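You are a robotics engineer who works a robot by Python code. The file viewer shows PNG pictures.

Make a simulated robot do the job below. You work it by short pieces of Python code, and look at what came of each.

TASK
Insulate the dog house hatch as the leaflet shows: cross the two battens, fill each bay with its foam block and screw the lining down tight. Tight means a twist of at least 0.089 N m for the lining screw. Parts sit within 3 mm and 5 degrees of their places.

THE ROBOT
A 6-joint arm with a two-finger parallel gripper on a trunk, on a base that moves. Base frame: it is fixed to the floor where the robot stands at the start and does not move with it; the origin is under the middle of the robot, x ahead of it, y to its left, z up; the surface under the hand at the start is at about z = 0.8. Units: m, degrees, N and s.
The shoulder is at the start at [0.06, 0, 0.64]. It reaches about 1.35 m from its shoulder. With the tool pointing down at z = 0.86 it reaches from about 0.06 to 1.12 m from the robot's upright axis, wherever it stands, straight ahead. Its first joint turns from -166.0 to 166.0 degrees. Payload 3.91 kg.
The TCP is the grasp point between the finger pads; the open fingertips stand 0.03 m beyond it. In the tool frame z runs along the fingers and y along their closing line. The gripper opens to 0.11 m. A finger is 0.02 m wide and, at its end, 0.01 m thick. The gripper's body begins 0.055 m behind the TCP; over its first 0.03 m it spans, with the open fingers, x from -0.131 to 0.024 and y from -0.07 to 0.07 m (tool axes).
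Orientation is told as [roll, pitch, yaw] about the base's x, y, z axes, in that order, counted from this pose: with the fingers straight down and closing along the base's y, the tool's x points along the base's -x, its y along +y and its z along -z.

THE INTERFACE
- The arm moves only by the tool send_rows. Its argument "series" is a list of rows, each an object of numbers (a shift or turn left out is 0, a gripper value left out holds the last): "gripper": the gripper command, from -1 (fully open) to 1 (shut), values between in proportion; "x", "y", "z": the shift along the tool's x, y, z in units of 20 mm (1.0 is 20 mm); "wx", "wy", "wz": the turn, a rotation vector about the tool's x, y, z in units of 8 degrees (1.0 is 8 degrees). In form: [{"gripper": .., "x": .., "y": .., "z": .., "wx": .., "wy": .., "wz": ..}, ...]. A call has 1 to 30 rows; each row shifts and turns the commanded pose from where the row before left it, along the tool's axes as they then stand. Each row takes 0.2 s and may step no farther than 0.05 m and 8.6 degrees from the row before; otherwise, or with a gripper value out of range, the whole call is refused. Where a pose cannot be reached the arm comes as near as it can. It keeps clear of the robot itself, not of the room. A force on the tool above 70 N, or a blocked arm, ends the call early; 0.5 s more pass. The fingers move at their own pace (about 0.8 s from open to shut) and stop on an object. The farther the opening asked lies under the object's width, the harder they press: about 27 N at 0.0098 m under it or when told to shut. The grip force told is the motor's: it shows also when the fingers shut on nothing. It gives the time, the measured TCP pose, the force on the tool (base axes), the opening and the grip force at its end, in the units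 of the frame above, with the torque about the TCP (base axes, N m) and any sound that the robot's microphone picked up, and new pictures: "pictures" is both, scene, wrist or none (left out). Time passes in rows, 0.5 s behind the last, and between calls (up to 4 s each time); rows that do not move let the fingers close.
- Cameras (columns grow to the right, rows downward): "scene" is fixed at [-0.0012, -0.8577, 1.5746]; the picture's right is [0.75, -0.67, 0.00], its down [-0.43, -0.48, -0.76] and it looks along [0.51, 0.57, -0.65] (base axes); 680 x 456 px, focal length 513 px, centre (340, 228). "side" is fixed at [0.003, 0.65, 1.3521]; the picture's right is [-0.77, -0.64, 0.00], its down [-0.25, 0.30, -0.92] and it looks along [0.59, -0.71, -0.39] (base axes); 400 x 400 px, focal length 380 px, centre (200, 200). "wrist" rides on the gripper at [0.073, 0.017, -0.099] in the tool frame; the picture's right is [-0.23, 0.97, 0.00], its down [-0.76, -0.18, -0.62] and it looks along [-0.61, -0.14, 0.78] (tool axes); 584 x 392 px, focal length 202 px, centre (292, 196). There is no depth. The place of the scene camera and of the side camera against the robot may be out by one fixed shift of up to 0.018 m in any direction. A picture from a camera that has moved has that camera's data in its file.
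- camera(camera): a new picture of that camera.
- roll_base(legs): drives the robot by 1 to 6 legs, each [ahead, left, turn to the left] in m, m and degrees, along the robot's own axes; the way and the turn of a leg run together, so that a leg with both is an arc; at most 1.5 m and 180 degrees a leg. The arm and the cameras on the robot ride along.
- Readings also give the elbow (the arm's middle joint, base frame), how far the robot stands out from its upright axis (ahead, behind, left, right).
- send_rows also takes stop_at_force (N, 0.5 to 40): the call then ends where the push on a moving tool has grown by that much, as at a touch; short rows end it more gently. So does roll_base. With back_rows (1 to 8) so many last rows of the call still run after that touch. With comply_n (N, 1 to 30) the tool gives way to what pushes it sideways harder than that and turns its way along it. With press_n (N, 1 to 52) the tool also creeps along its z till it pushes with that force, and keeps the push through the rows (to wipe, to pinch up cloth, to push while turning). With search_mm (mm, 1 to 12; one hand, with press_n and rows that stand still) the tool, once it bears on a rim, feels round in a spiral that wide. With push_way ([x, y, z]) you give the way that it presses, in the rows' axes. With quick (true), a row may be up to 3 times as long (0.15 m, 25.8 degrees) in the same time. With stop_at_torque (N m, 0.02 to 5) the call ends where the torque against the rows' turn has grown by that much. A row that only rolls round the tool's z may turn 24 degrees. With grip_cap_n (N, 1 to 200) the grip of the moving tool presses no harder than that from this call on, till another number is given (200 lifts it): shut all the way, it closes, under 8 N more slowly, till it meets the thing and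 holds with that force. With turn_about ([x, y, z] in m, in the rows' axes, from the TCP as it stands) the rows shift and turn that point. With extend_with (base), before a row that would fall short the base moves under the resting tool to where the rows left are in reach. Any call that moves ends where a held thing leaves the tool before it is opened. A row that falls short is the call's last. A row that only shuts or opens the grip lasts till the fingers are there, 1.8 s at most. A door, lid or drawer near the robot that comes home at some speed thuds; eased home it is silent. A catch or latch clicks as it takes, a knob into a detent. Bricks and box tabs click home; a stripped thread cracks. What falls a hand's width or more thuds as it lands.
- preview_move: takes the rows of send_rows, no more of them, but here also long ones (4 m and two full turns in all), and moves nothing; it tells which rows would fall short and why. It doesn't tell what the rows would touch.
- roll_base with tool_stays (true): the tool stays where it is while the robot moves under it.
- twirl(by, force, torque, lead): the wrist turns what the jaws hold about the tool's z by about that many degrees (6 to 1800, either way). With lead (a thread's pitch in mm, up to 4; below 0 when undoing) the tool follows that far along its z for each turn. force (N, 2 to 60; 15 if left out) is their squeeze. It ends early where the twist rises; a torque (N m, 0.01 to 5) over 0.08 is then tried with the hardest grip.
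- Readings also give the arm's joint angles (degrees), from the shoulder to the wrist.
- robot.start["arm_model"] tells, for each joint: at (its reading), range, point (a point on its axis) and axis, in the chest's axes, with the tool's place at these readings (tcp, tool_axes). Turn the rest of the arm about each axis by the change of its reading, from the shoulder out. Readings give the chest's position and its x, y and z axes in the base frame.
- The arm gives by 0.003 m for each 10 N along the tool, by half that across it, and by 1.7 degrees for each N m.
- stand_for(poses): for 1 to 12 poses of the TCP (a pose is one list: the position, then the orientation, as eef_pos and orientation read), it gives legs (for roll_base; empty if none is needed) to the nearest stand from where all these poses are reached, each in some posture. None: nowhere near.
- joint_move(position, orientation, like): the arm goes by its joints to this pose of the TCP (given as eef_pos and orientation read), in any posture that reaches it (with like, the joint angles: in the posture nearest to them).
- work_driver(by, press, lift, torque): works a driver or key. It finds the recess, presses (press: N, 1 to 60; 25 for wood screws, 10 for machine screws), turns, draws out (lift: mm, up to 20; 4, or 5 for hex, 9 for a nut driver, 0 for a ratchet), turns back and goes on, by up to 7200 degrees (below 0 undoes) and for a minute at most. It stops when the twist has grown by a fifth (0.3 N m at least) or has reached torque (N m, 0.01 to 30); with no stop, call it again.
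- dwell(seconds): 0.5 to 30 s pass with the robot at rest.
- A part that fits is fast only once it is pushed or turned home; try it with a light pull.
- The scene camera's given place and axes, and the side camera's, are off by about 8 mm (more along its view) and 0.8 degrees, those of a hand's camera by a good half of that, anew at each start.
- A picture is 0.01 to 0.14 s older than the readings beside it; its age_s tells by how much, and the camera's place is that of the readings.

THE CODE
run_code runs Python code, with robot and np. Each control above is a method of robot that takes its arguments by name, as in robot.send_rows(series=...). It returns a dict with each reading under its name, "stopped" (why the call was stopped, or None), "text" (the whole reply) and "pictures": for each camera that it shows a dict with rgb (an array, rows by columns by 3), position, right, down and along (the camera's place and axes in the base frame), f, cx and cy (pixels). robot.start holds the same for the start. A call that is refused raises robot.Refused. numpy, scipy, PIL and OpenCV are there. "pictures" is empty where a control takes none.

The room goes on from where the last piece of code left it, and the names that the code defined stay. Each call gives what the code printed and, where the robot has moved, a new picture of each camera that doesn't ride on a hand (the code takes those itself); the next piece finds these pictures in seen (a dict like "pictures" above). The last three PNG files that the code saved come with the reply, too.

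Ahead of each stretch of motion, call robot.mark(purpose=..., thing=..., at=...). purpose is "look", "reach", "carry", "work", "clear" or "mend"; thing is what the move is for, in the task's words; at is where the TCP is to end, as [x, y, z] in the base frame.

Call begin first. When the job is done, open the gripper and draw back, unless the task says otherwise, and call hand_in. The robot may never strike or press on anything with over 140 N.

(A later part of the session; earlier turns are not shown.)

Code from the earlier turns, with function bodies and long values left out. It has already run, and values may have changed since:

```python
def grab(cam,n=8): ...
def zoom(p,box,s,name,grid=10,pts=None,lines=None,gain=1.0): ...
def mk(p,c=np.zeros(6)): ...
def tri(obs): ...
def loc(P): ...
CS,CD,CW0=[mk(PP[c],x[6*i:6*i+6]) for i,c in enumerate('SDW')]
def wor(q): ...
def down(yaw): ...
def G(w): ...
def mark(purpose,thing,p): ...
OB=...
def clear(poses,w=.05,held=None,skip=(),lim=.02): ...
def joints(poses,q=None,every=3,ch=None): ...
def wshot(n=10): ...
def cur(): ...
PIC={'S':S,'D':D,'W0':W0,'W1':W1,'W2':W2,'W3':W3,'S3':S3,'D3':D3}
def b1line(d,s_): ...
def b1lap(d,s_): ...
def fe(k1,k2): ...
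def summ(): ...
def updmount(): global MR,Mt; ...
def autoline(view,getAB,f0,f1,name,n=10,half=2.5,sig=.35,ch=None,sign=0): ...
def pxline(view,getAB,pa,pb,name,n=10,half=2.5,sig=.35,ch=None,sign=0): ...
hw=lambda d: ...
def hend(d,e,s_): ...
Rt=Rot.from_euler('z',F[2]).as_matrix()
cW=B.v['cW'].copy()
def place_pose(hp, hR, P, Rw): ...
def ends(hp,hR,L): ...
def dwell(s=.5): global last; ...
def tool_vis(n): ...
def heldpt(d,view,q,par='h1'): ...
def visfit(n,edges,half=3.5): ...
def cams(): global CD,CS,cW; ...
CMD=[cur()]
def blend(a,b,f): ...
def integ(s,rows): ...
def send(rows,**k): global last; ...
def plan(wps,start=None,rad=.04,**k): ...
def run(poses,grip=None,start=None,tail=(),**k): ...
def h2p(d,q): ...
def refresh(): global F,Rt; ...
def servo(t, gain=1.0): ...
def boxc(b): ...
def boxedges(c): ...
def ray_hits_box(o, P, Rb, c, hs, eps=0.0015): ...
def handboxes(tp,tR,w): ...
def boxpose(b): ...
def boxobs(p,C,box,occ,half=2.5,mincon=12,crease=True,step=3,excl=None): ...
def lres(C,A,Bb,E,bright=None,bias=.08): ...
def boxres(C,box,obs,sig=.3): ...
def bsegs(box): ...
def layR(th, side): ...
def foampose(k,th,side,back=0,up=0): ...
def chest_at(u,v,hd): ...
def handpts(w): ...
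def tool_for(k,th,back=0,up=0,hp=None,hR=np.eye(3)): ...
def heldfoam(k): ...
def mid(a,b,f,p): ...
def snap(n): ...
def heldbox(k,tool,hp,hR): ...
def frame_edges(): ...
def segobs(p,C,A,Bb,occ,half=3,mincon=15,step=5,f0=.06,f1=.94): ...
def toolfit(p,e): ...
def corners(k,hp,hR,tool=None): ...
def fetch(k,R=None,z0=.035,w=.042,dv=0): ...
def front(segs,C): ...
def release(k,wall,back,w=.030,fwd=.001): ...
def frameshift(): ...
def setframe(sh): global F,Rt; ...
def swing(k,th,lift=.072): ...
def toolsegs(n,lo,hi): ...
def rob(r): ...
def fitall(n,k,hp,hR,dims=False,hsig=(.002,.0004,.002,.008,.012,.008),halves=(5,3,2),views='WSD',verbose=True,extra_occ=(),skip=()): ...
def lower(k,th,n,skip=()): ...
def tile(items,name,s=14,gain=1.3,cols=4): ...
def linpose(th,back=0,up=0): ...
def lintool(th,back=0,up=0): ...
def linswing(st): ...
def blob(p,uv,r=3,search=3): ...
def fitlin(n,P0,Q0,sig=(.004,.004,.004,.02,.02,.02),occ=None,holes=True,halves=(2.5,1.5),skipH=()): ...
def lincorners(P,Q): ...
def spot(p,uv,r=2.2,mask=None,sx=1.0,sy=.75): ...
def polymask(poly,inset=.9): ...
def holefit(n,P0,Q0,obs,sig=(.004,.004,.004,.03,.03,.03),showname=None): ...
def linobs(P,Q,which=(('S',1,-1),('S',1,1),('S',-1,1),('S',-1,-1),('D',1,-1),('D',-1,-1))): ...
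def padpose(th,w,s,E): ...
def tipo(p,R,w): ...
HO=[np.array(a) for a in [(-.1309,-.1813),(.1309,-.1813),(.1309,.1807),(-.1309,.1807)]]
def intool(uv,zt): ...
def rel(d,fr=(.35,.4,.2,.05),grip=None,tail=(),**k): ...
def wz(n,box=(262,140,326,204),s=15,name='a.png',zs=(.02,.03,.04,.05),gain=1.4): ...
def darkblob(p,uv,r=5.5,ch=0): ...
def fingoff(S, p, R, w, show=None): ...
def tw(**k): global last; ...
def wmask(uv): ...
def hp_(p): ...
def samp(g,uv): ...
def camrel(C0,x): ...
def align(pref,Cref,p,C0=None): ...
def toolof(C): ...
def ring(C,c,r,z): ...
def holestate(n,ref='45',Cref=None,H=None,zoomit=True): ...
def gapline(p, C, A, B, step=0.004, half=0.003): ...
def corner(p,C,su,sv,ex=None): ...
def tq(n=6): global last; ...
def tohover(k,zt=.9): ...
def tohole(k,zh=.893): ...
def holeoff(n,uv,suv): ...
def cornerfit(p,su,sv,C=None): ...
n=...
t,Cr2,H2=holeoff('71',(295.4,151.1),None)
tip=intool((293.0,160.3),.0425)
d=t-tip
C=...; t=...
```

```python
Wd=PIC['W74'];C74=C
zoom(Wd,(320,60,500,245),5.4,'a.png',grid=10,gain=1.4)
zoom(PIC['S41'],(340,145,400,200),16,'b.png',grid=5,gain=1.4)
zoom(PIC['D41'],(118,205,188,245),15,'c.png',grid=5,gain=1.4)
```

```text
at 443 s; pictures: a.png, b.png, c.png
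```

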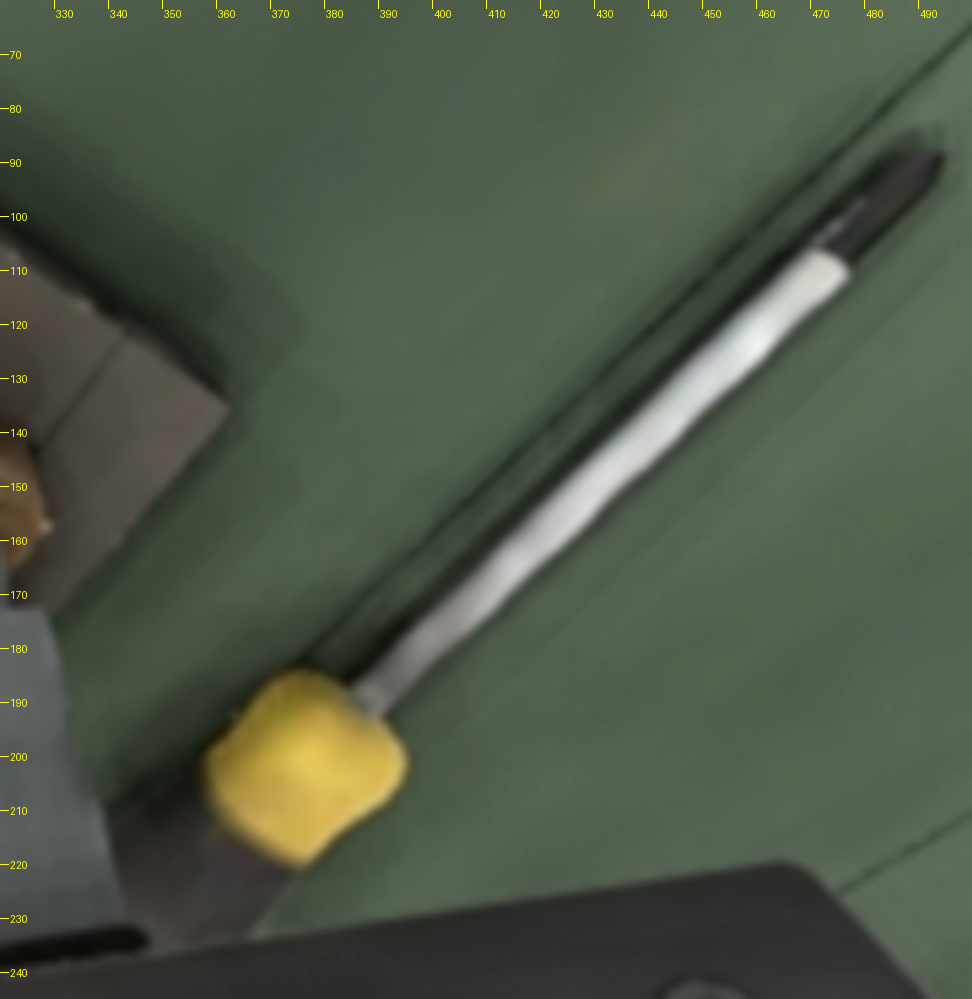

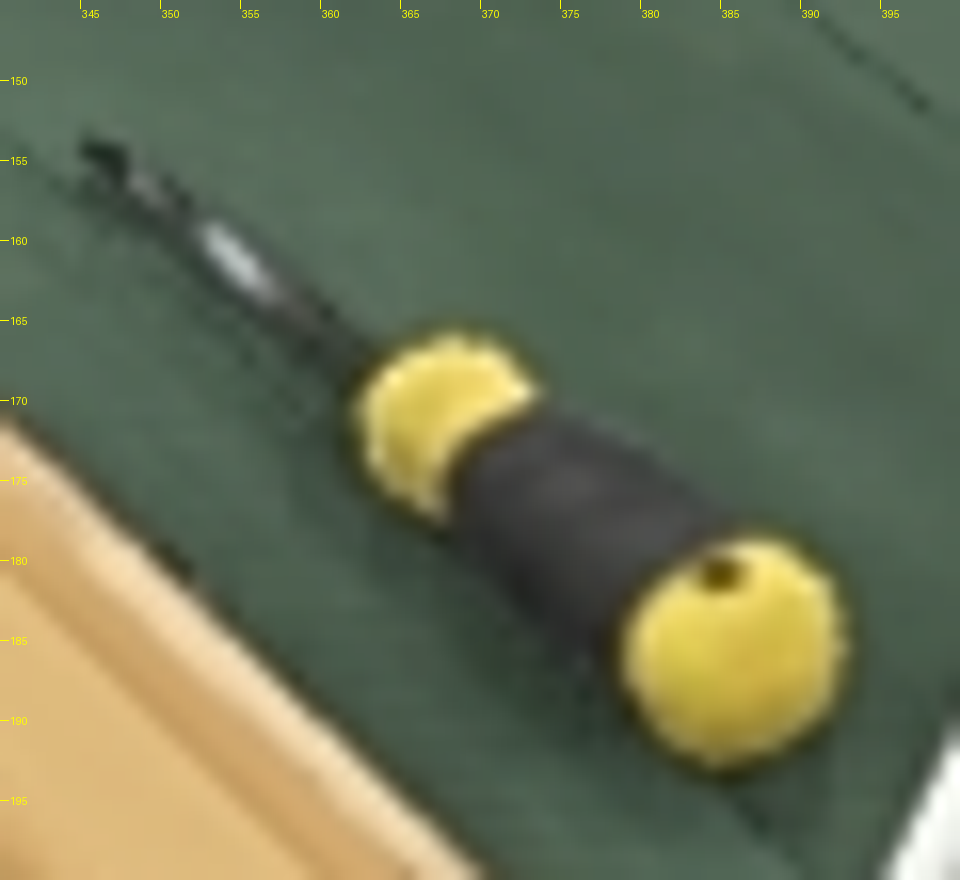

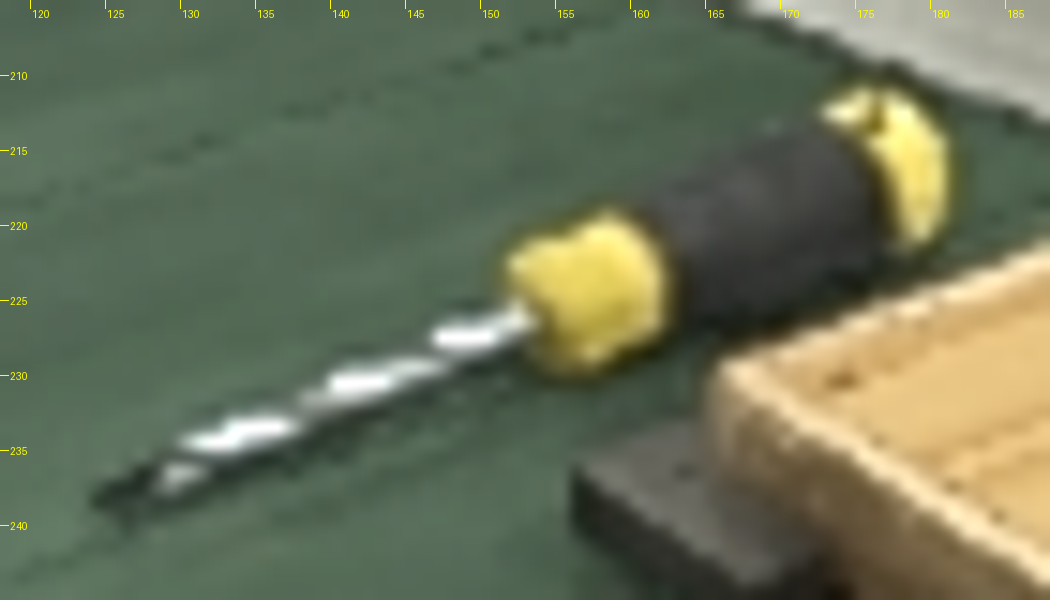

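```python
Cw=mk(Wd,cW)
for nm,ob in dict(tip=[(Cw,(494.3,88.3)),(CS,(345.0,153.6)),(CD,(124,238.6))],blk=[(Cw,(474,108.5)),(CS,(348,155.9)),(CD,(128.6,237))],
   neck=[(Cw,(386,190.5)),(CD,(153.7,226.1))],rearball=[(CS,(385.9,185.8)),(CD,(175.8,216.3))],hang=[(CS,(384.9,180.8)),(CD,(176.4,212.8))]).items():
    X,e=tri(ob);print(nm,loc(X).round(4),e)
def drvlines(C,T,a,prof):
    # T tip (table frame), a unit axis from tip to rear; silhouette lines
    L=[];Tw=wor(T);aw=Rt@a
    pts=[]
    for s,r in prof:
        c=Tw+aw*s;d=c-C.t;n=np.cross(aw,d);n/=np.linalg.norm(n);pts.append((C.proj(c+n*r),C.proj(c-n*r)))
    for (a0,b0),(a1,b1) in zip(pts[:-1],pts[1:]): L+=[(a0,a1),(b0,b1)]
    return L+[pts[-1]]
PROF=[(0,.001),(.004,.003),(.1,.003),(.1,.011),(.106,.013),(.122,.0135),(.14,.016),(.19,.016),(.2,.013),(.205,.006)]
DT=np.array([.227,.294,.806]);DA=np.array([0,-1,.05]);DA/=np.linalg.norm(DA)
```

```text
tip [0.2274 0.2944 0.8053] [array([ 0.3, -1. ]), array([ 0.2, -0.1]), array([0.1, 0. ])]
blk [0.2277 0.2792 0.8058] [array([-0.4, -1.3]), array([0.2, 0. ]), array([-0. , -0.2])]
neck [0.2235 0.1937 0.8152] [array([-0.9,  0. ]), array([-0.2, -0.1])]
rearball [0.2301 0.1025 0.8166] [array([ 0.2, -0.5]), array([0.2, 0.3])]
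hang [0.226  0.1033 0.8317] [array([ 0.1, -0.1]), array([0.1, 0.1])]
at 443 s; pictures: none, as the robot has not moved
```

```python
DT=np.array([.2274,.2944,.805]);DA=np.array([.2283,.1025,.8162])-DT;DA/=np.linalg.norm(DA);print(DA)
PROF=[(0,.001),(.004,.003),(.1,.003),(.1,.011),(.106,.013),(.122,.0135),(.14,.016),(.19,.016),(.2,.013),(.206,.006)]
zoom(Wd,(320,60,500,245),5.4,'a.png',grid=10,gain=1.4,lines=drvlines(Cw,DT,DA,PROF))
zoom(PIC['S41'],(340,145,400,200),16,'b.png',grid=5,gain=1.4,lines=drvlines(CS,DT,DA,PROF))
zoom(PIC['D41'],(118,205,188,245),15,'c.png',grid=5,gain=1.4,lines=drvlines(CD,DT,DA,PROF))
```

```text
[ 0.0047 -0.9983  0.0583]
at 443 s; pictures: a.png, b.png, c.png
```

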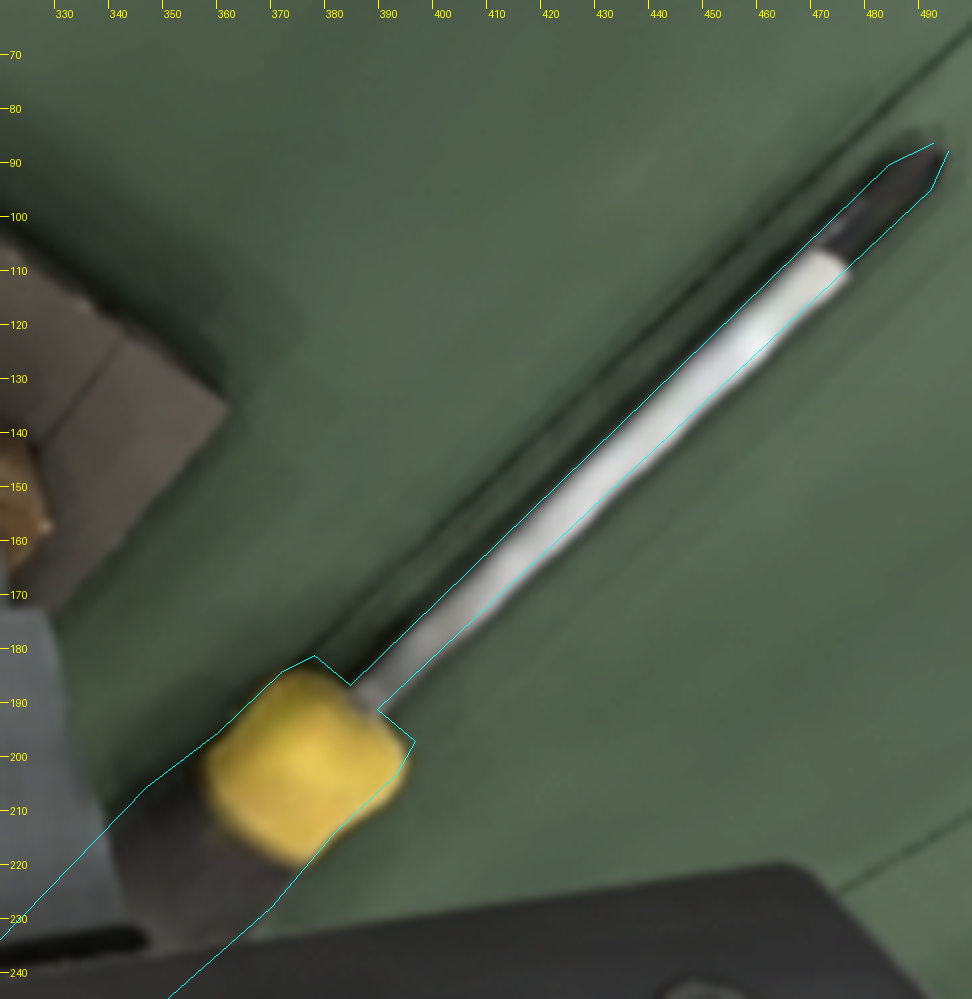

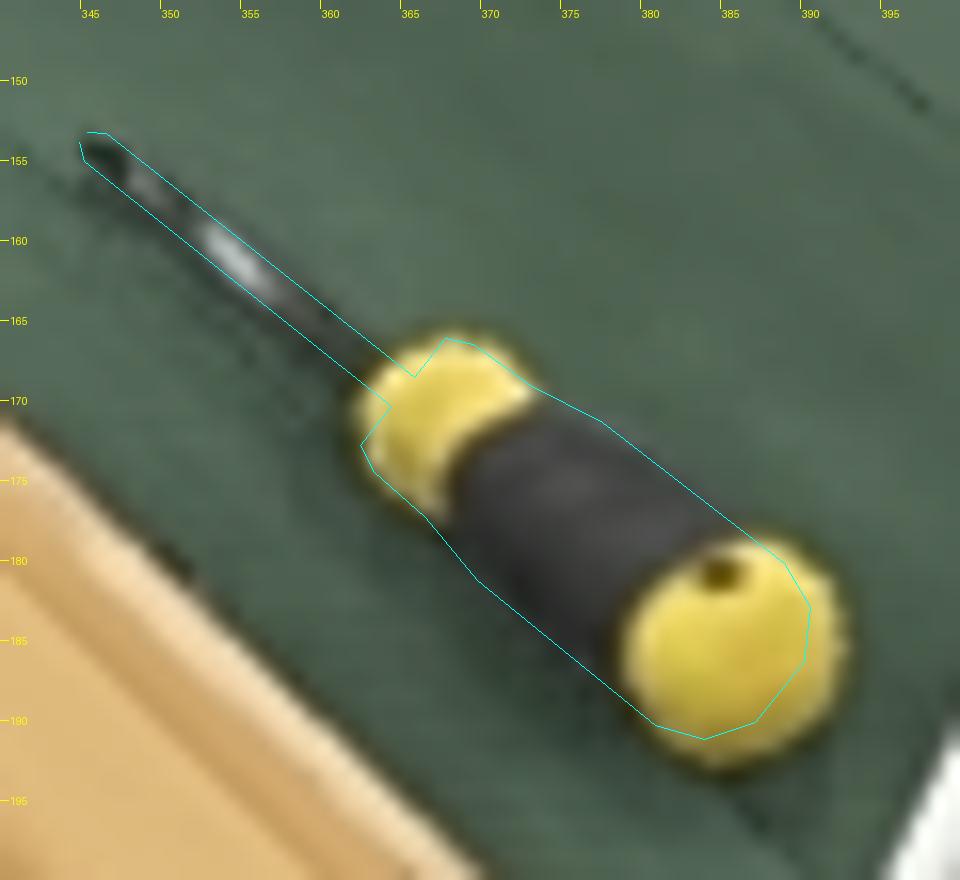

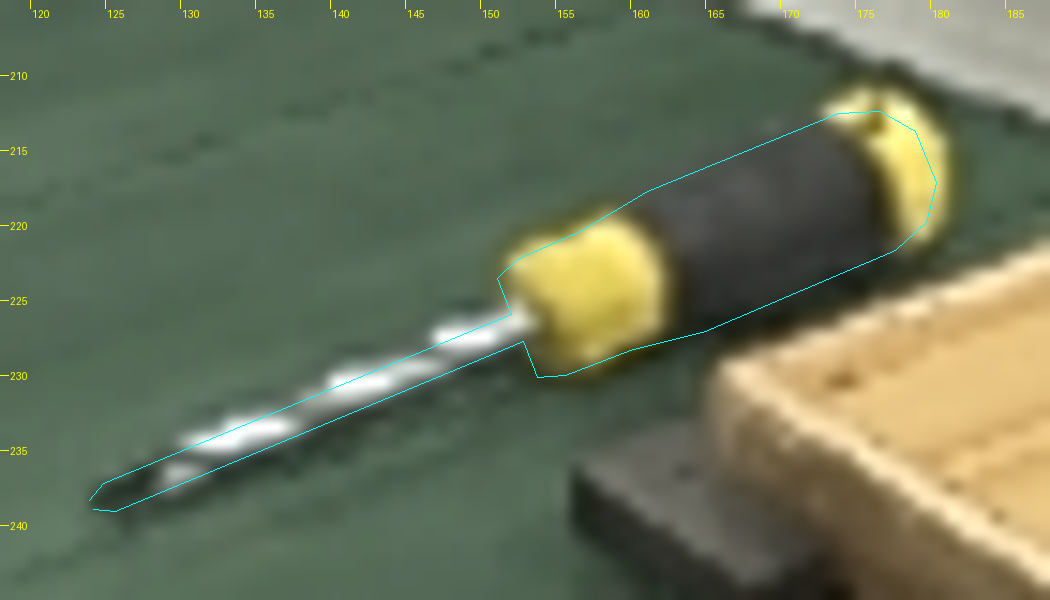

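```python
DT=np.array([.2274,.2944,.805]);DA=np.array([.2285,.1025,.8178])-DT;DA/=np.linalg.norm(DA);print(DA,np.degrees(np.arcsin(DA[2])))
for i,hq in enumerate(HO): OB['scr%d'%i]=((hq[0]-.005,hq[1]-.005,.83),(hq[0]+.005,hq[1]+.005,.845))
SG=.152
gp=DT+DA*SG; print(gp)
gpose=(np.array([gp[0],gp[1],.8335]),down(90.3))
a=CMD[0]
hov=(gpose[0]+[0,0,.045],gpose[1])
ps=plan([mid(a,gpose,.05,a[0]+[0,0,.03]),mid(a,gpose,.8,(.2,.175,.9)),mid(a,gpose,1,(gp[0],gp[1]+.003,.893)),hov],rad=.025,v=.03,w=8.2)
clear(ps[1:]+[gpose],.052,lim=.03); joints(ps+[gpose],every=4)
def pitchR(th): # tool z ahead (+u) and down by th; tool x back/down
    z=np.array([np.cos(np.radians(th)),0,-np.sin(np.radians(th))]);y=np.array([0,1.,0]);return np.column_stack([np.cross(y,z),y,z])
print(pitchR(90)-down(0))
for v0 in (-.08,0,.08):
    print('v0',v0)
    sw=[(np.array([-.122-.031*f,v0,.867-.015*f]),pitchR(90-86*f)) for f in np.linspace(0,1,12)]
    joints(sw,q=[55,5,0,105,0,70,-45],every=3)
```

```text
[ 0.0057 -0.9978  0.0666] 3.8159939894132457
[0.2283 0.1427 0.8151]
19 rows; near: {('tip', 'scr2'): (0.0294, 0), ('tip', 'drv'): (0.0077, 18), ('cam', 'leaf'): (0.0215, 18), ('tip', 'table'): (0.0035, 18), ('tip', 'fix'): (0.0227, 18), ('fing', 'drv'): (0.0077, 18)}
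0 [27. 16.  0. 91. -0. 74. 26.] 0.0
4 [26. 17.  0. 87. -0. 77. -3.] 0.0
8 [ 26.  19.   0.  84.  -0.  77. -35.] 0.0
12 [ 26.  21.   0.  81.  -0.  78. -68.] 0.0
16 [  27.   25.    0.   76.   -0.   79. -102.] 0.0
19 [  27.   27.    0.   80.   -0.   74. -107.] 0.0
max step 8.6
[[ 0.  0.  0.]
 [ 0.  0.  0.]
 [-0.  0.  0.]]
v0 -0.08
0 [ 56.   8.   0. 103.   0.  69. -46.] 0.0
3 [ 62.   3.   0. 111.  23.  54. -64.] 0.0
6 [ 69.   1.   0. 119.  57.  48. -94.] 0.0
9 [  73.    2.    0.  126.   90.   57. -124.] 0.0
11 [  75.    6.    0.  130.  106.   70. -138.] 0.0
max step 12.3
v0 0
0 [ 51.   3.   0. 109.   0.  69. -40.] 0.0
3 [ 57.  -3.   0. 117.  22.  51. -58.] 0.0
6 [ 64.  -5.   0. 126.  58.  44. -91.] 0.0
9 [  69.   -4.    0.  133.   94.   54. -125.] 0.0
11 [  71.   -1.    0.  137.  110.   67. -140.] 0.0
max step 13.3
v0 0.08
0 [ 44.  -2.   0. 114.   0.  68. -34.] 0.0
3 [ 50.  -8.   0. 122.  20.  49. -51.] 0.0
6 [ 57. -12.   0. 131.  57.  39. -86.] 0.0
9 [  63.  -11.    0.  139.   98.   49. -125.] 0.0
11 [  65.   -7.    0.  144.  115.   63. -142.] 0.0
max step 14.9
at 443 s; pictures: none, as the robot has not moved
```

```python
mark('reach','screwdriver',gpose[0])
run(ps,grip=lambda i,n:G(.052) if i>=2 else None)
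snap('75')
Cw=mk(PIC['W75'],cW)
PROF=[(0,.001),(.004,.003),(.102,.003),(.102,.011),(.108,.013),(.122,.0135),(.14,.016),(.19,.016),(.2,.014),(.208,.006)]
zoom(PIC['W75'],(0,0,584,392),1.8,'a.png',grid=50)
zoom(PIC['W75'],(220,90,370,255),6,'b.png',grid=10,gain=1.4,lines=drvlines(Cw,DT,DA,PROF))
```

```text
stop: None | t 447.7 | uvz [0.2261 0.1423 0.8784] (read [0.2273 0.1438 0.8792] ) rpy [ 0.3  -0.04 90.4 ] | F [0.9 0.2 0. ] T [-0.008 -0.012  0.01 ] | w 0.052 0.0 | q [27.3, 25.4, 0.0, 76.4, -0.1, 78.0, -107.3]
   err [-2.2 -0.4 -0.1] [0.04 0.3  0.1 ]
at 448 s; pictures: scene, side, a.png, b.png
```

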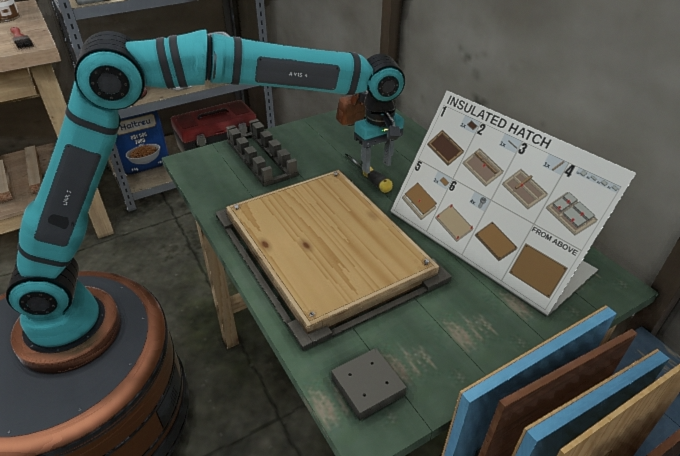

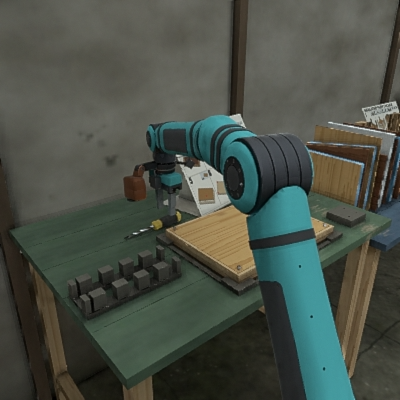

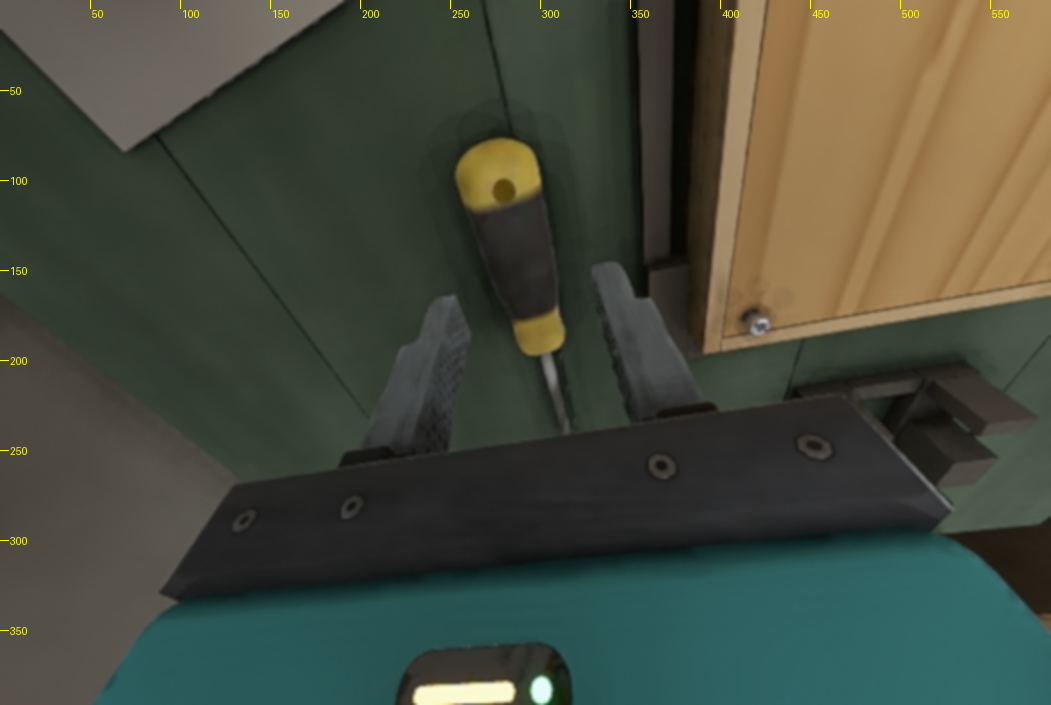

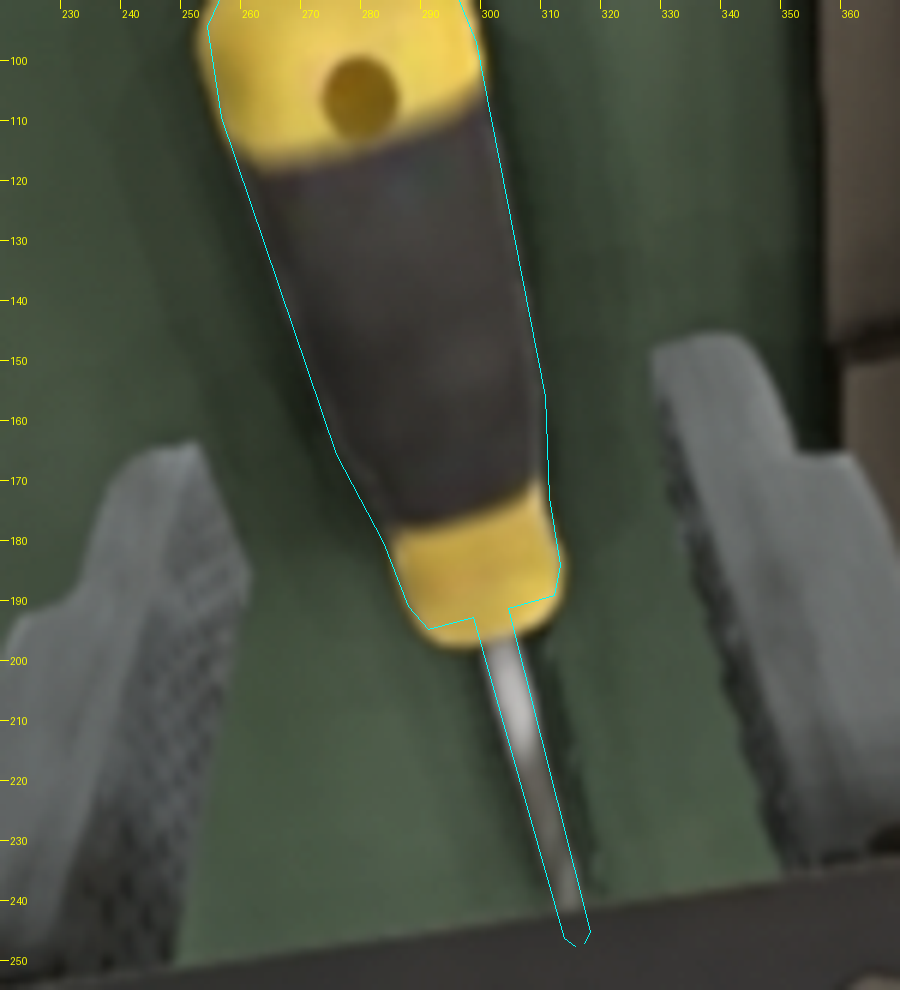

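```python
tg=servo(gpose)
ps=plan([tg],v=.018,nmin=4); run(ps)
r=send([{'gripper':1.0},{},{}])
snap('76')
Cw=mk(PIC['W76'],cW)
zoom(PIC['W76'],(0,0,584,392),1.8,'a.png',grid=50,lines=drvlines(Cw,DT,DA,PROF))
```

```text
stop: None | t 449.2 | uvz [0.2282 0.1431 0.8335] (read [0.2294 0.1428 0.8341] ) rpy [-0.41 -0.17 90.27] | F [-0.2 -0.7 -0.5] T [-0.01  -0.002  0.02 ] | w 0.052 0.0 | q [27.4, 26.2, 0.0, 80.0, 0.3, 73.1, -107.4]
   err [-1.6  0.  -0.1] [ 0.2  -0.21  0.04]
stop: None | t 450.1 | uvz [0.2287 0.1439 0.8341] (read [0.2279 0.1442 0.8339] ) rpy [-0.2  -0.33 90.27] | F [-1.2  0.6  2. ] T [-0.019  0.047 -0.04 ] | w 0.0328 26.8 | q [27.3, 26.2, 0.0, 79.9, 0.3, 73.4, -107.3]
   > mean force: [-0.16, 0.14, 0.86]
   err [-0.7  0.8  0.6] [0.3  0.07 0.03]
at 450 s; pictures: scene, side, a.png
```

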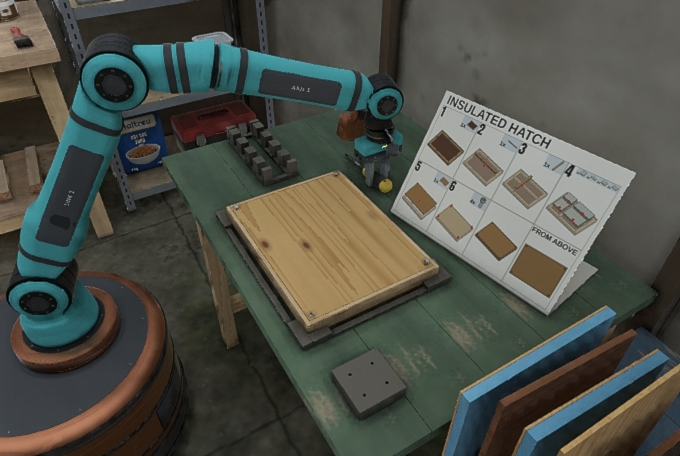

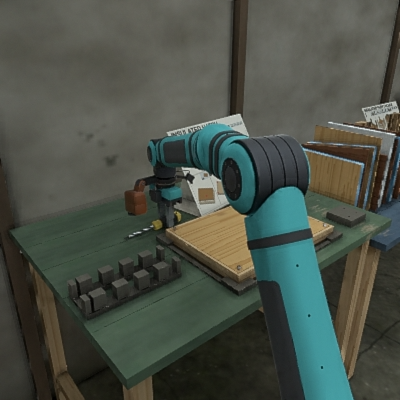

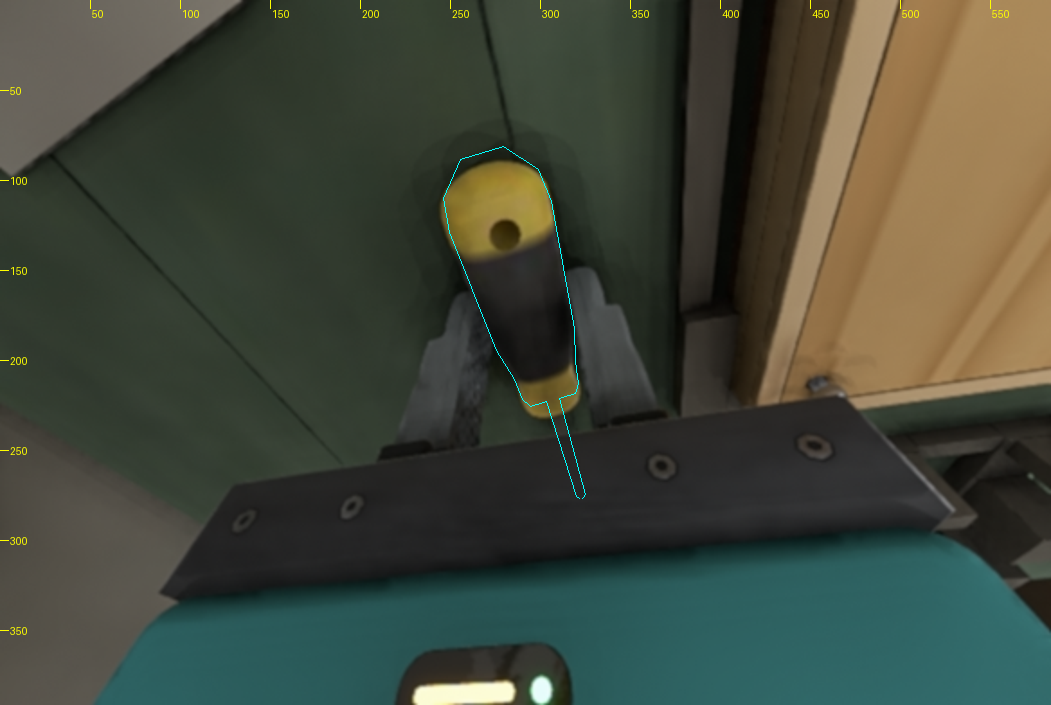

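```python
PICK=(CMD[0][0].copy(),CMD[0][1].copy()); pk=cur()
dT=pk[1].T@(DT-pk[0]); dA=pk[1].T@DA; print(dT,dA)
def drvpts(T,A):
    e1=np.cross(A,[0,1.,0]);e1/=np.linalg.norm(e1);e2=np.cross(A,e1);P=[]
    for s in np.arange(0,.205,.006):
        r=.003 if s<.1 else (.0135 if s<.13 else .0165)
        P+=[T+A*s+r*(np.cos(t)*e1+np.sin(t)*e2) for t in np.linspace(0,2*np.pi,9)[:-1]]
    return np.array(P)
V0=-.03
LAY=(np.array([-.122,V0,PICK[0][2]+.034]),down(0))
a=CMD[0];hov=(LAY[0]+[0,0,.005],LAY[1])
ps=plan([(a[0]+[-.004,.004,.06],a[1]),mid(a,LAY,.2,(.13,.125,.905)),mid(a,LAY,1,(-.122,V0,.897)),hov],rad=.035,v=.04,w=8)
OBd=(OB.pop('drv'),OB.pop('drv2'))
clear(ps[1:],.033,held=drvpts(dT,dA),lim=.025); joints(ps,every=0)
mark('carry','screwdriver',LAY[0])
run(ps)
snap('77')
p,R=cur()
zoom(PIC['W77'],(0,0,584,392),1.8,'a.png',grid=50)
zoom(PIC['S77'],(230,200,350,300),8,'b.png',grid=10,gain=1.2,lines=drvlines(CS,p+R@dT,R@dA,PROF))
zoom(PIC['D77'],(220,180,340,280),8,'c.png',grid=10,gain=1.2,lines=drvlines(CD,p+R@dT,R@dA,PROF))
```

```text
[-0.1503  0.0006  0.03  ] [ 0.9974 -0.0012 -0.0723]
15 rows; near: {('tip', 'lid'): (0.0087, 14), ('held', 'lid'): (0.0018, 14)}
max step 5.7
stop: None | t 453.8 | uvz [-0.1214 -0.0306  0.8718] (read [-0.1214 -0.0296  0.8728] ) rpy [-0.07  0.11  0.1 ] | F [ 0.4 -0.7 -2. ] T [ 0.008  0.012 -0.01 ] | w 0.0328 27.1 | q [52.7, 4.3, 0.0, 106.1, -0.2, 69.5, -42.2]
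   err [ 0.6 -0.6 -0.9] [-0.08  0.11  0.1 ]
at 454 s; pictures: scene, side, a.png, b.png, c.png
```

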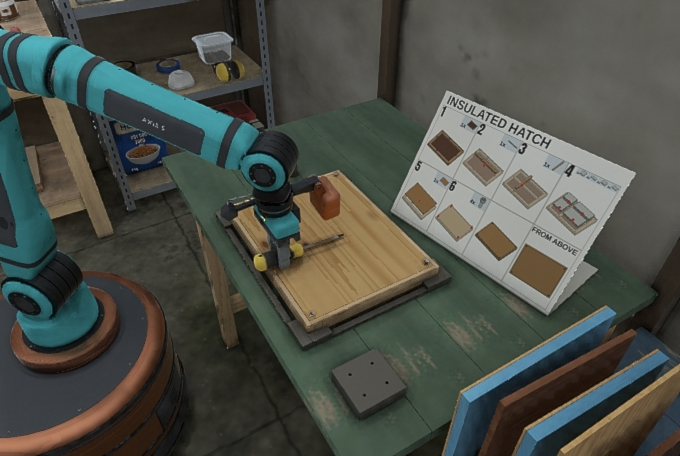

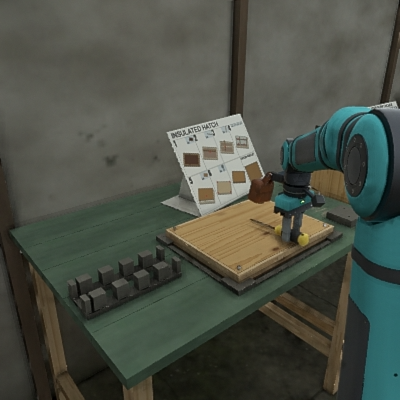

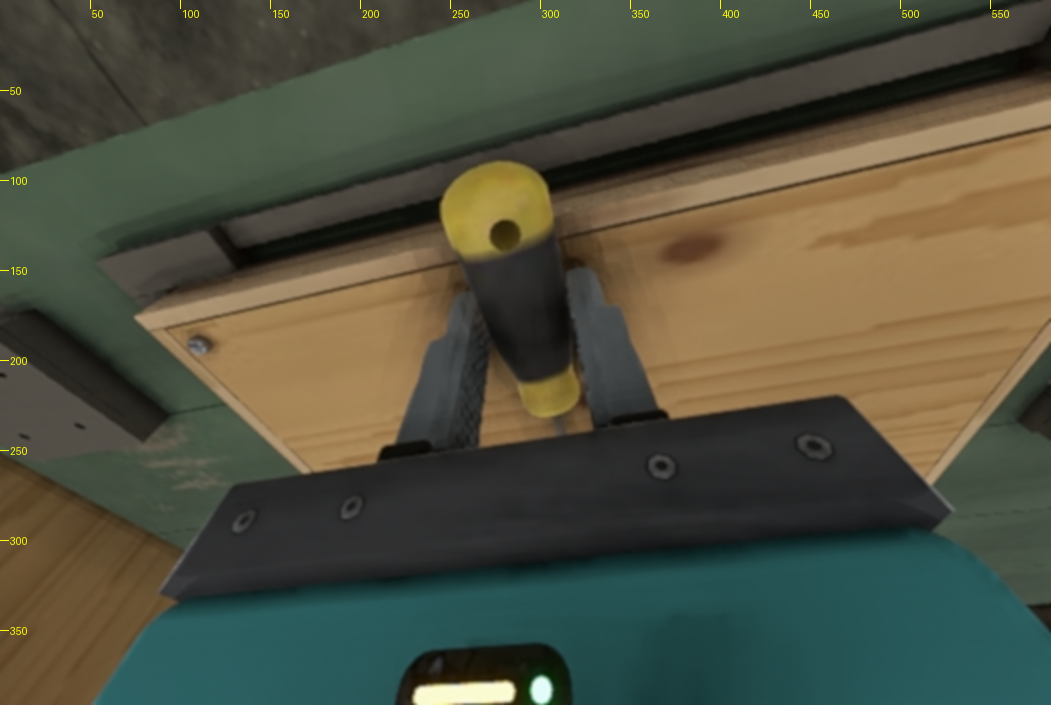

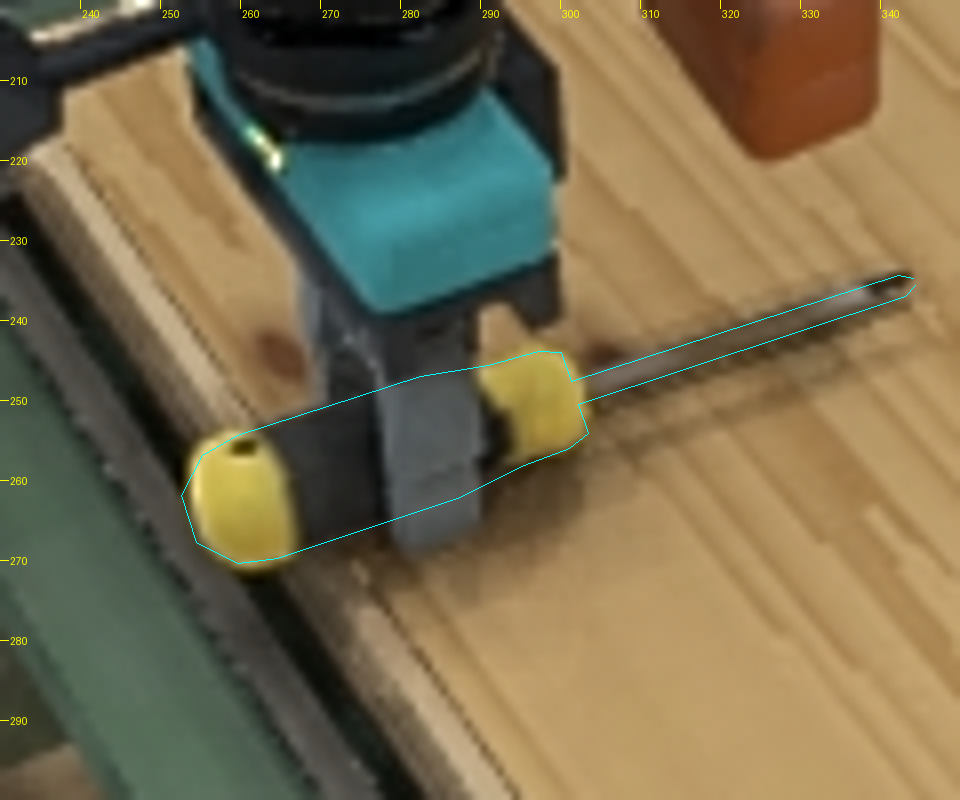

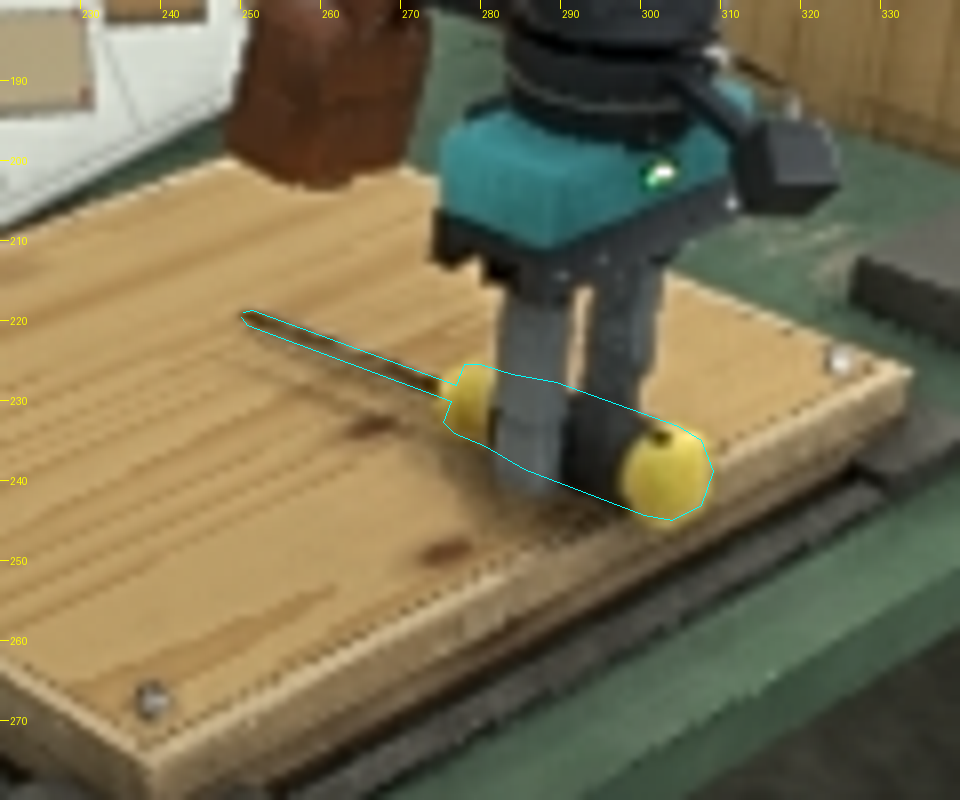

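```python
send([{'z':.05}]*7,stop_at_force=2.5)
zc=cur()[0][2]
send([{'gripper':G(.044)},{},{}])
snap('78')
p,R=cur()
zoom(PIC['W78'],(220,70,370,255),5.4,'a.png',grid=10,gain=1.3,lines=drvlines(mk(PIC['W78'],cW),p+R@dT,R@dA,PROF))
zoom(PIC['S78'],(240,220,350,290),9,'b.png',grid=10,gain=1.2,lines=drvlines(CS,p+R@dT,R@dA,PROF))
zoom(PIC['D78'],(240,205,320,260),12,'c.png',grid=10,gain=1.2,lines=drvlines(CD,p+R@dT,R@dA,PROF))
```

```text
stop: stopped in row 6: the force on the tool changed by as much as was asked; the commanded pose now lies on the row's line, as far along as the tool got | t 455.5 | uvz [-0.1231 -0.0313  0.8691] (read [-0.1216 -0.0299  0.87  ] ) rpy [0.01 0.02 0.04] | F [-1.2  0.1 -0.6] T [-0.005  0.03  -0.04 ] | w 0.0328 26.7 | q [52.7, 4.4, 0.0, 106.3, -0.2, 69.1, -42.3]
   > stopped in row 6: the force on the tool changed by as much as was asked; the commanded pose now lies on the row's line, as far along as the tool got
stop: None | t 456.2 | uvz [-0.1226 -0.0292  0.8679] (read [-0.1223 -0.0295  0.8686] ) rpy [-0.32 -0.31  0.08] | F [-0.3 -0.2  0.1] T [-0.005  0.03  -0.03 ] | w 0.0437 0.0 | q [52.7, 4.2, 0.0, 106.6, -0.1, 68.6, -42.4]
   > mean force: [0.04, -0.07, -0.03]
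   err [ 0.5  2.1 -1.2] [-0.33 -0.33  0.04]
at 456 s; pictures: scene, side, a.png, b.png, c.png
```

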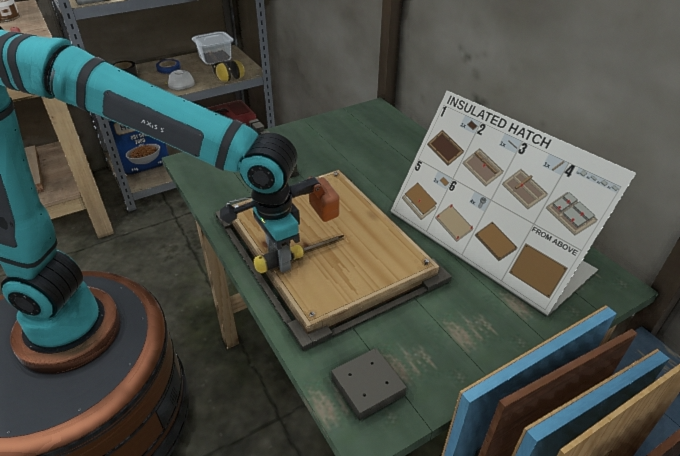

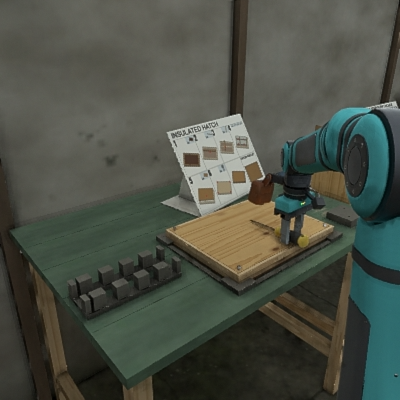

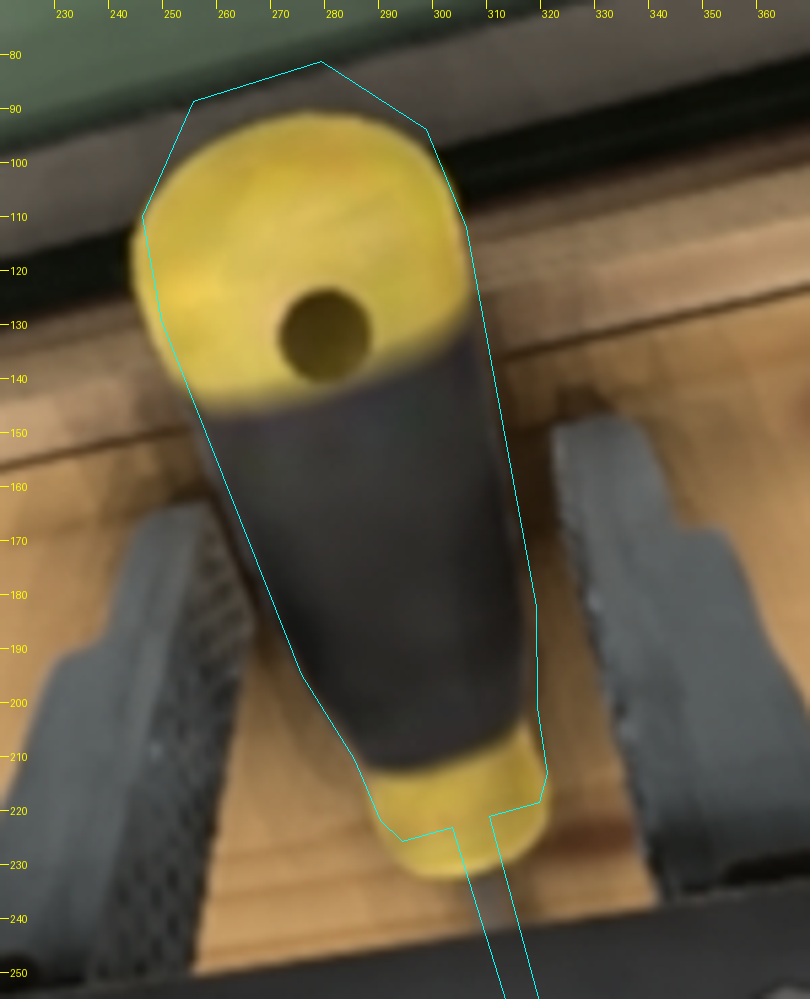

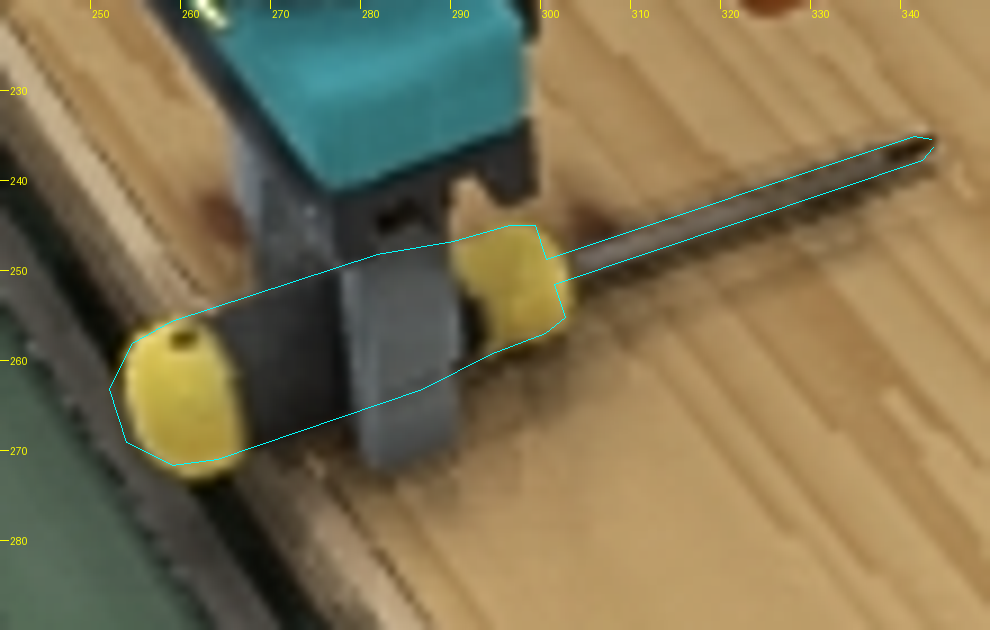

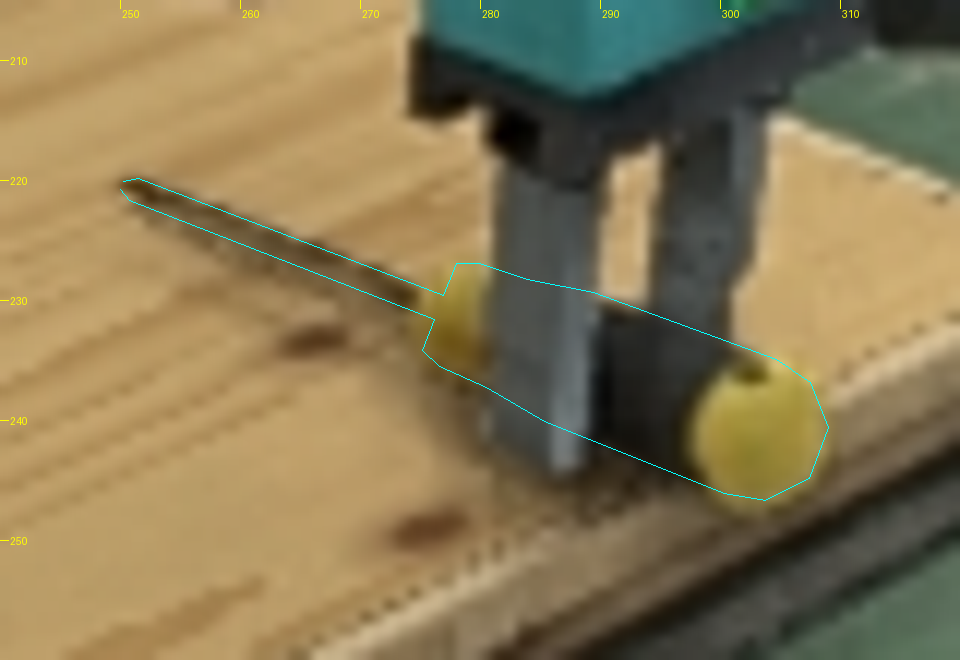

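```python
def yellow(p,uv,r,lo=.25,hi=.42):
    g=p['rgb'].astype(float);R_,G_,B_=g[...,0],g[...,1],g[...,2]
    y=(G_-B_-.9*(R_-G_))/(G_+10)
    yy,xx=np.mgrid[:g.shape[0],:g.shape[1]];c=np.array(uv,float)
    for it in range(3):
        w=np.clip((y-lo)/(hi-lo),0,1)*(np.hypot(xx+.5-c[0],yy+.5-c[1])<r);c=np.array([(w*(xx+.5)).sum(),(w*(yy+.5)).sum()])/w.sum()
    return c,w,y
S=grab('scene',24);D=grab('side',24);W=PIC['W78'];Cw=mk(W,cW)
cs,ws,ys=yellow(S,(260.5,264),11);cd,wd,yd=yellow(D,(303.5,241),8.5);cw_,ww,yw=yellow(W,(275,117),36)
print(cs,cd,cw_)
X,e=tri([(CS,cs),(CD,cd)]);print(loc(X).round(4),e)
X3,e=tri([(CS,cs),(CD,cd),(Cw,cw_)]);print(loc(X3).round(4),e)
im=np.hstack([np.vstack([np.dstack([ws]*3)[250:280,245:275]*255,S['rgb'][250:280,245:275]]),np.vstack([np.dstack([wd]*3)[226:256,288:318]*255,D['rgb'][226:256,288:318]])])
zoom(im,(0,0,60,60),14,'a.png',grid=0)
zoom(S,(325,226,352,248),36,'b.png',grid=2,gain=1.2);zoom(D,(245,214,272,236),36,'c.png',grid=2,gain=1.2)
```

```text
[260.0202 264.7281] [303.0354 241.1043] [275.2485 116.2147]
[-0.1644 -0.0288  0.8503] [array([ 0.3, -0.4]), array([0.3, 0.3])]
[-0.1643 -0.0293  0.8504] [array([ 0.5, -0.3]), array([0.4, 0.1]), array([ 0.7, -0.7])]
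at 456 s; pictures: a.png, b.png, c.png
```

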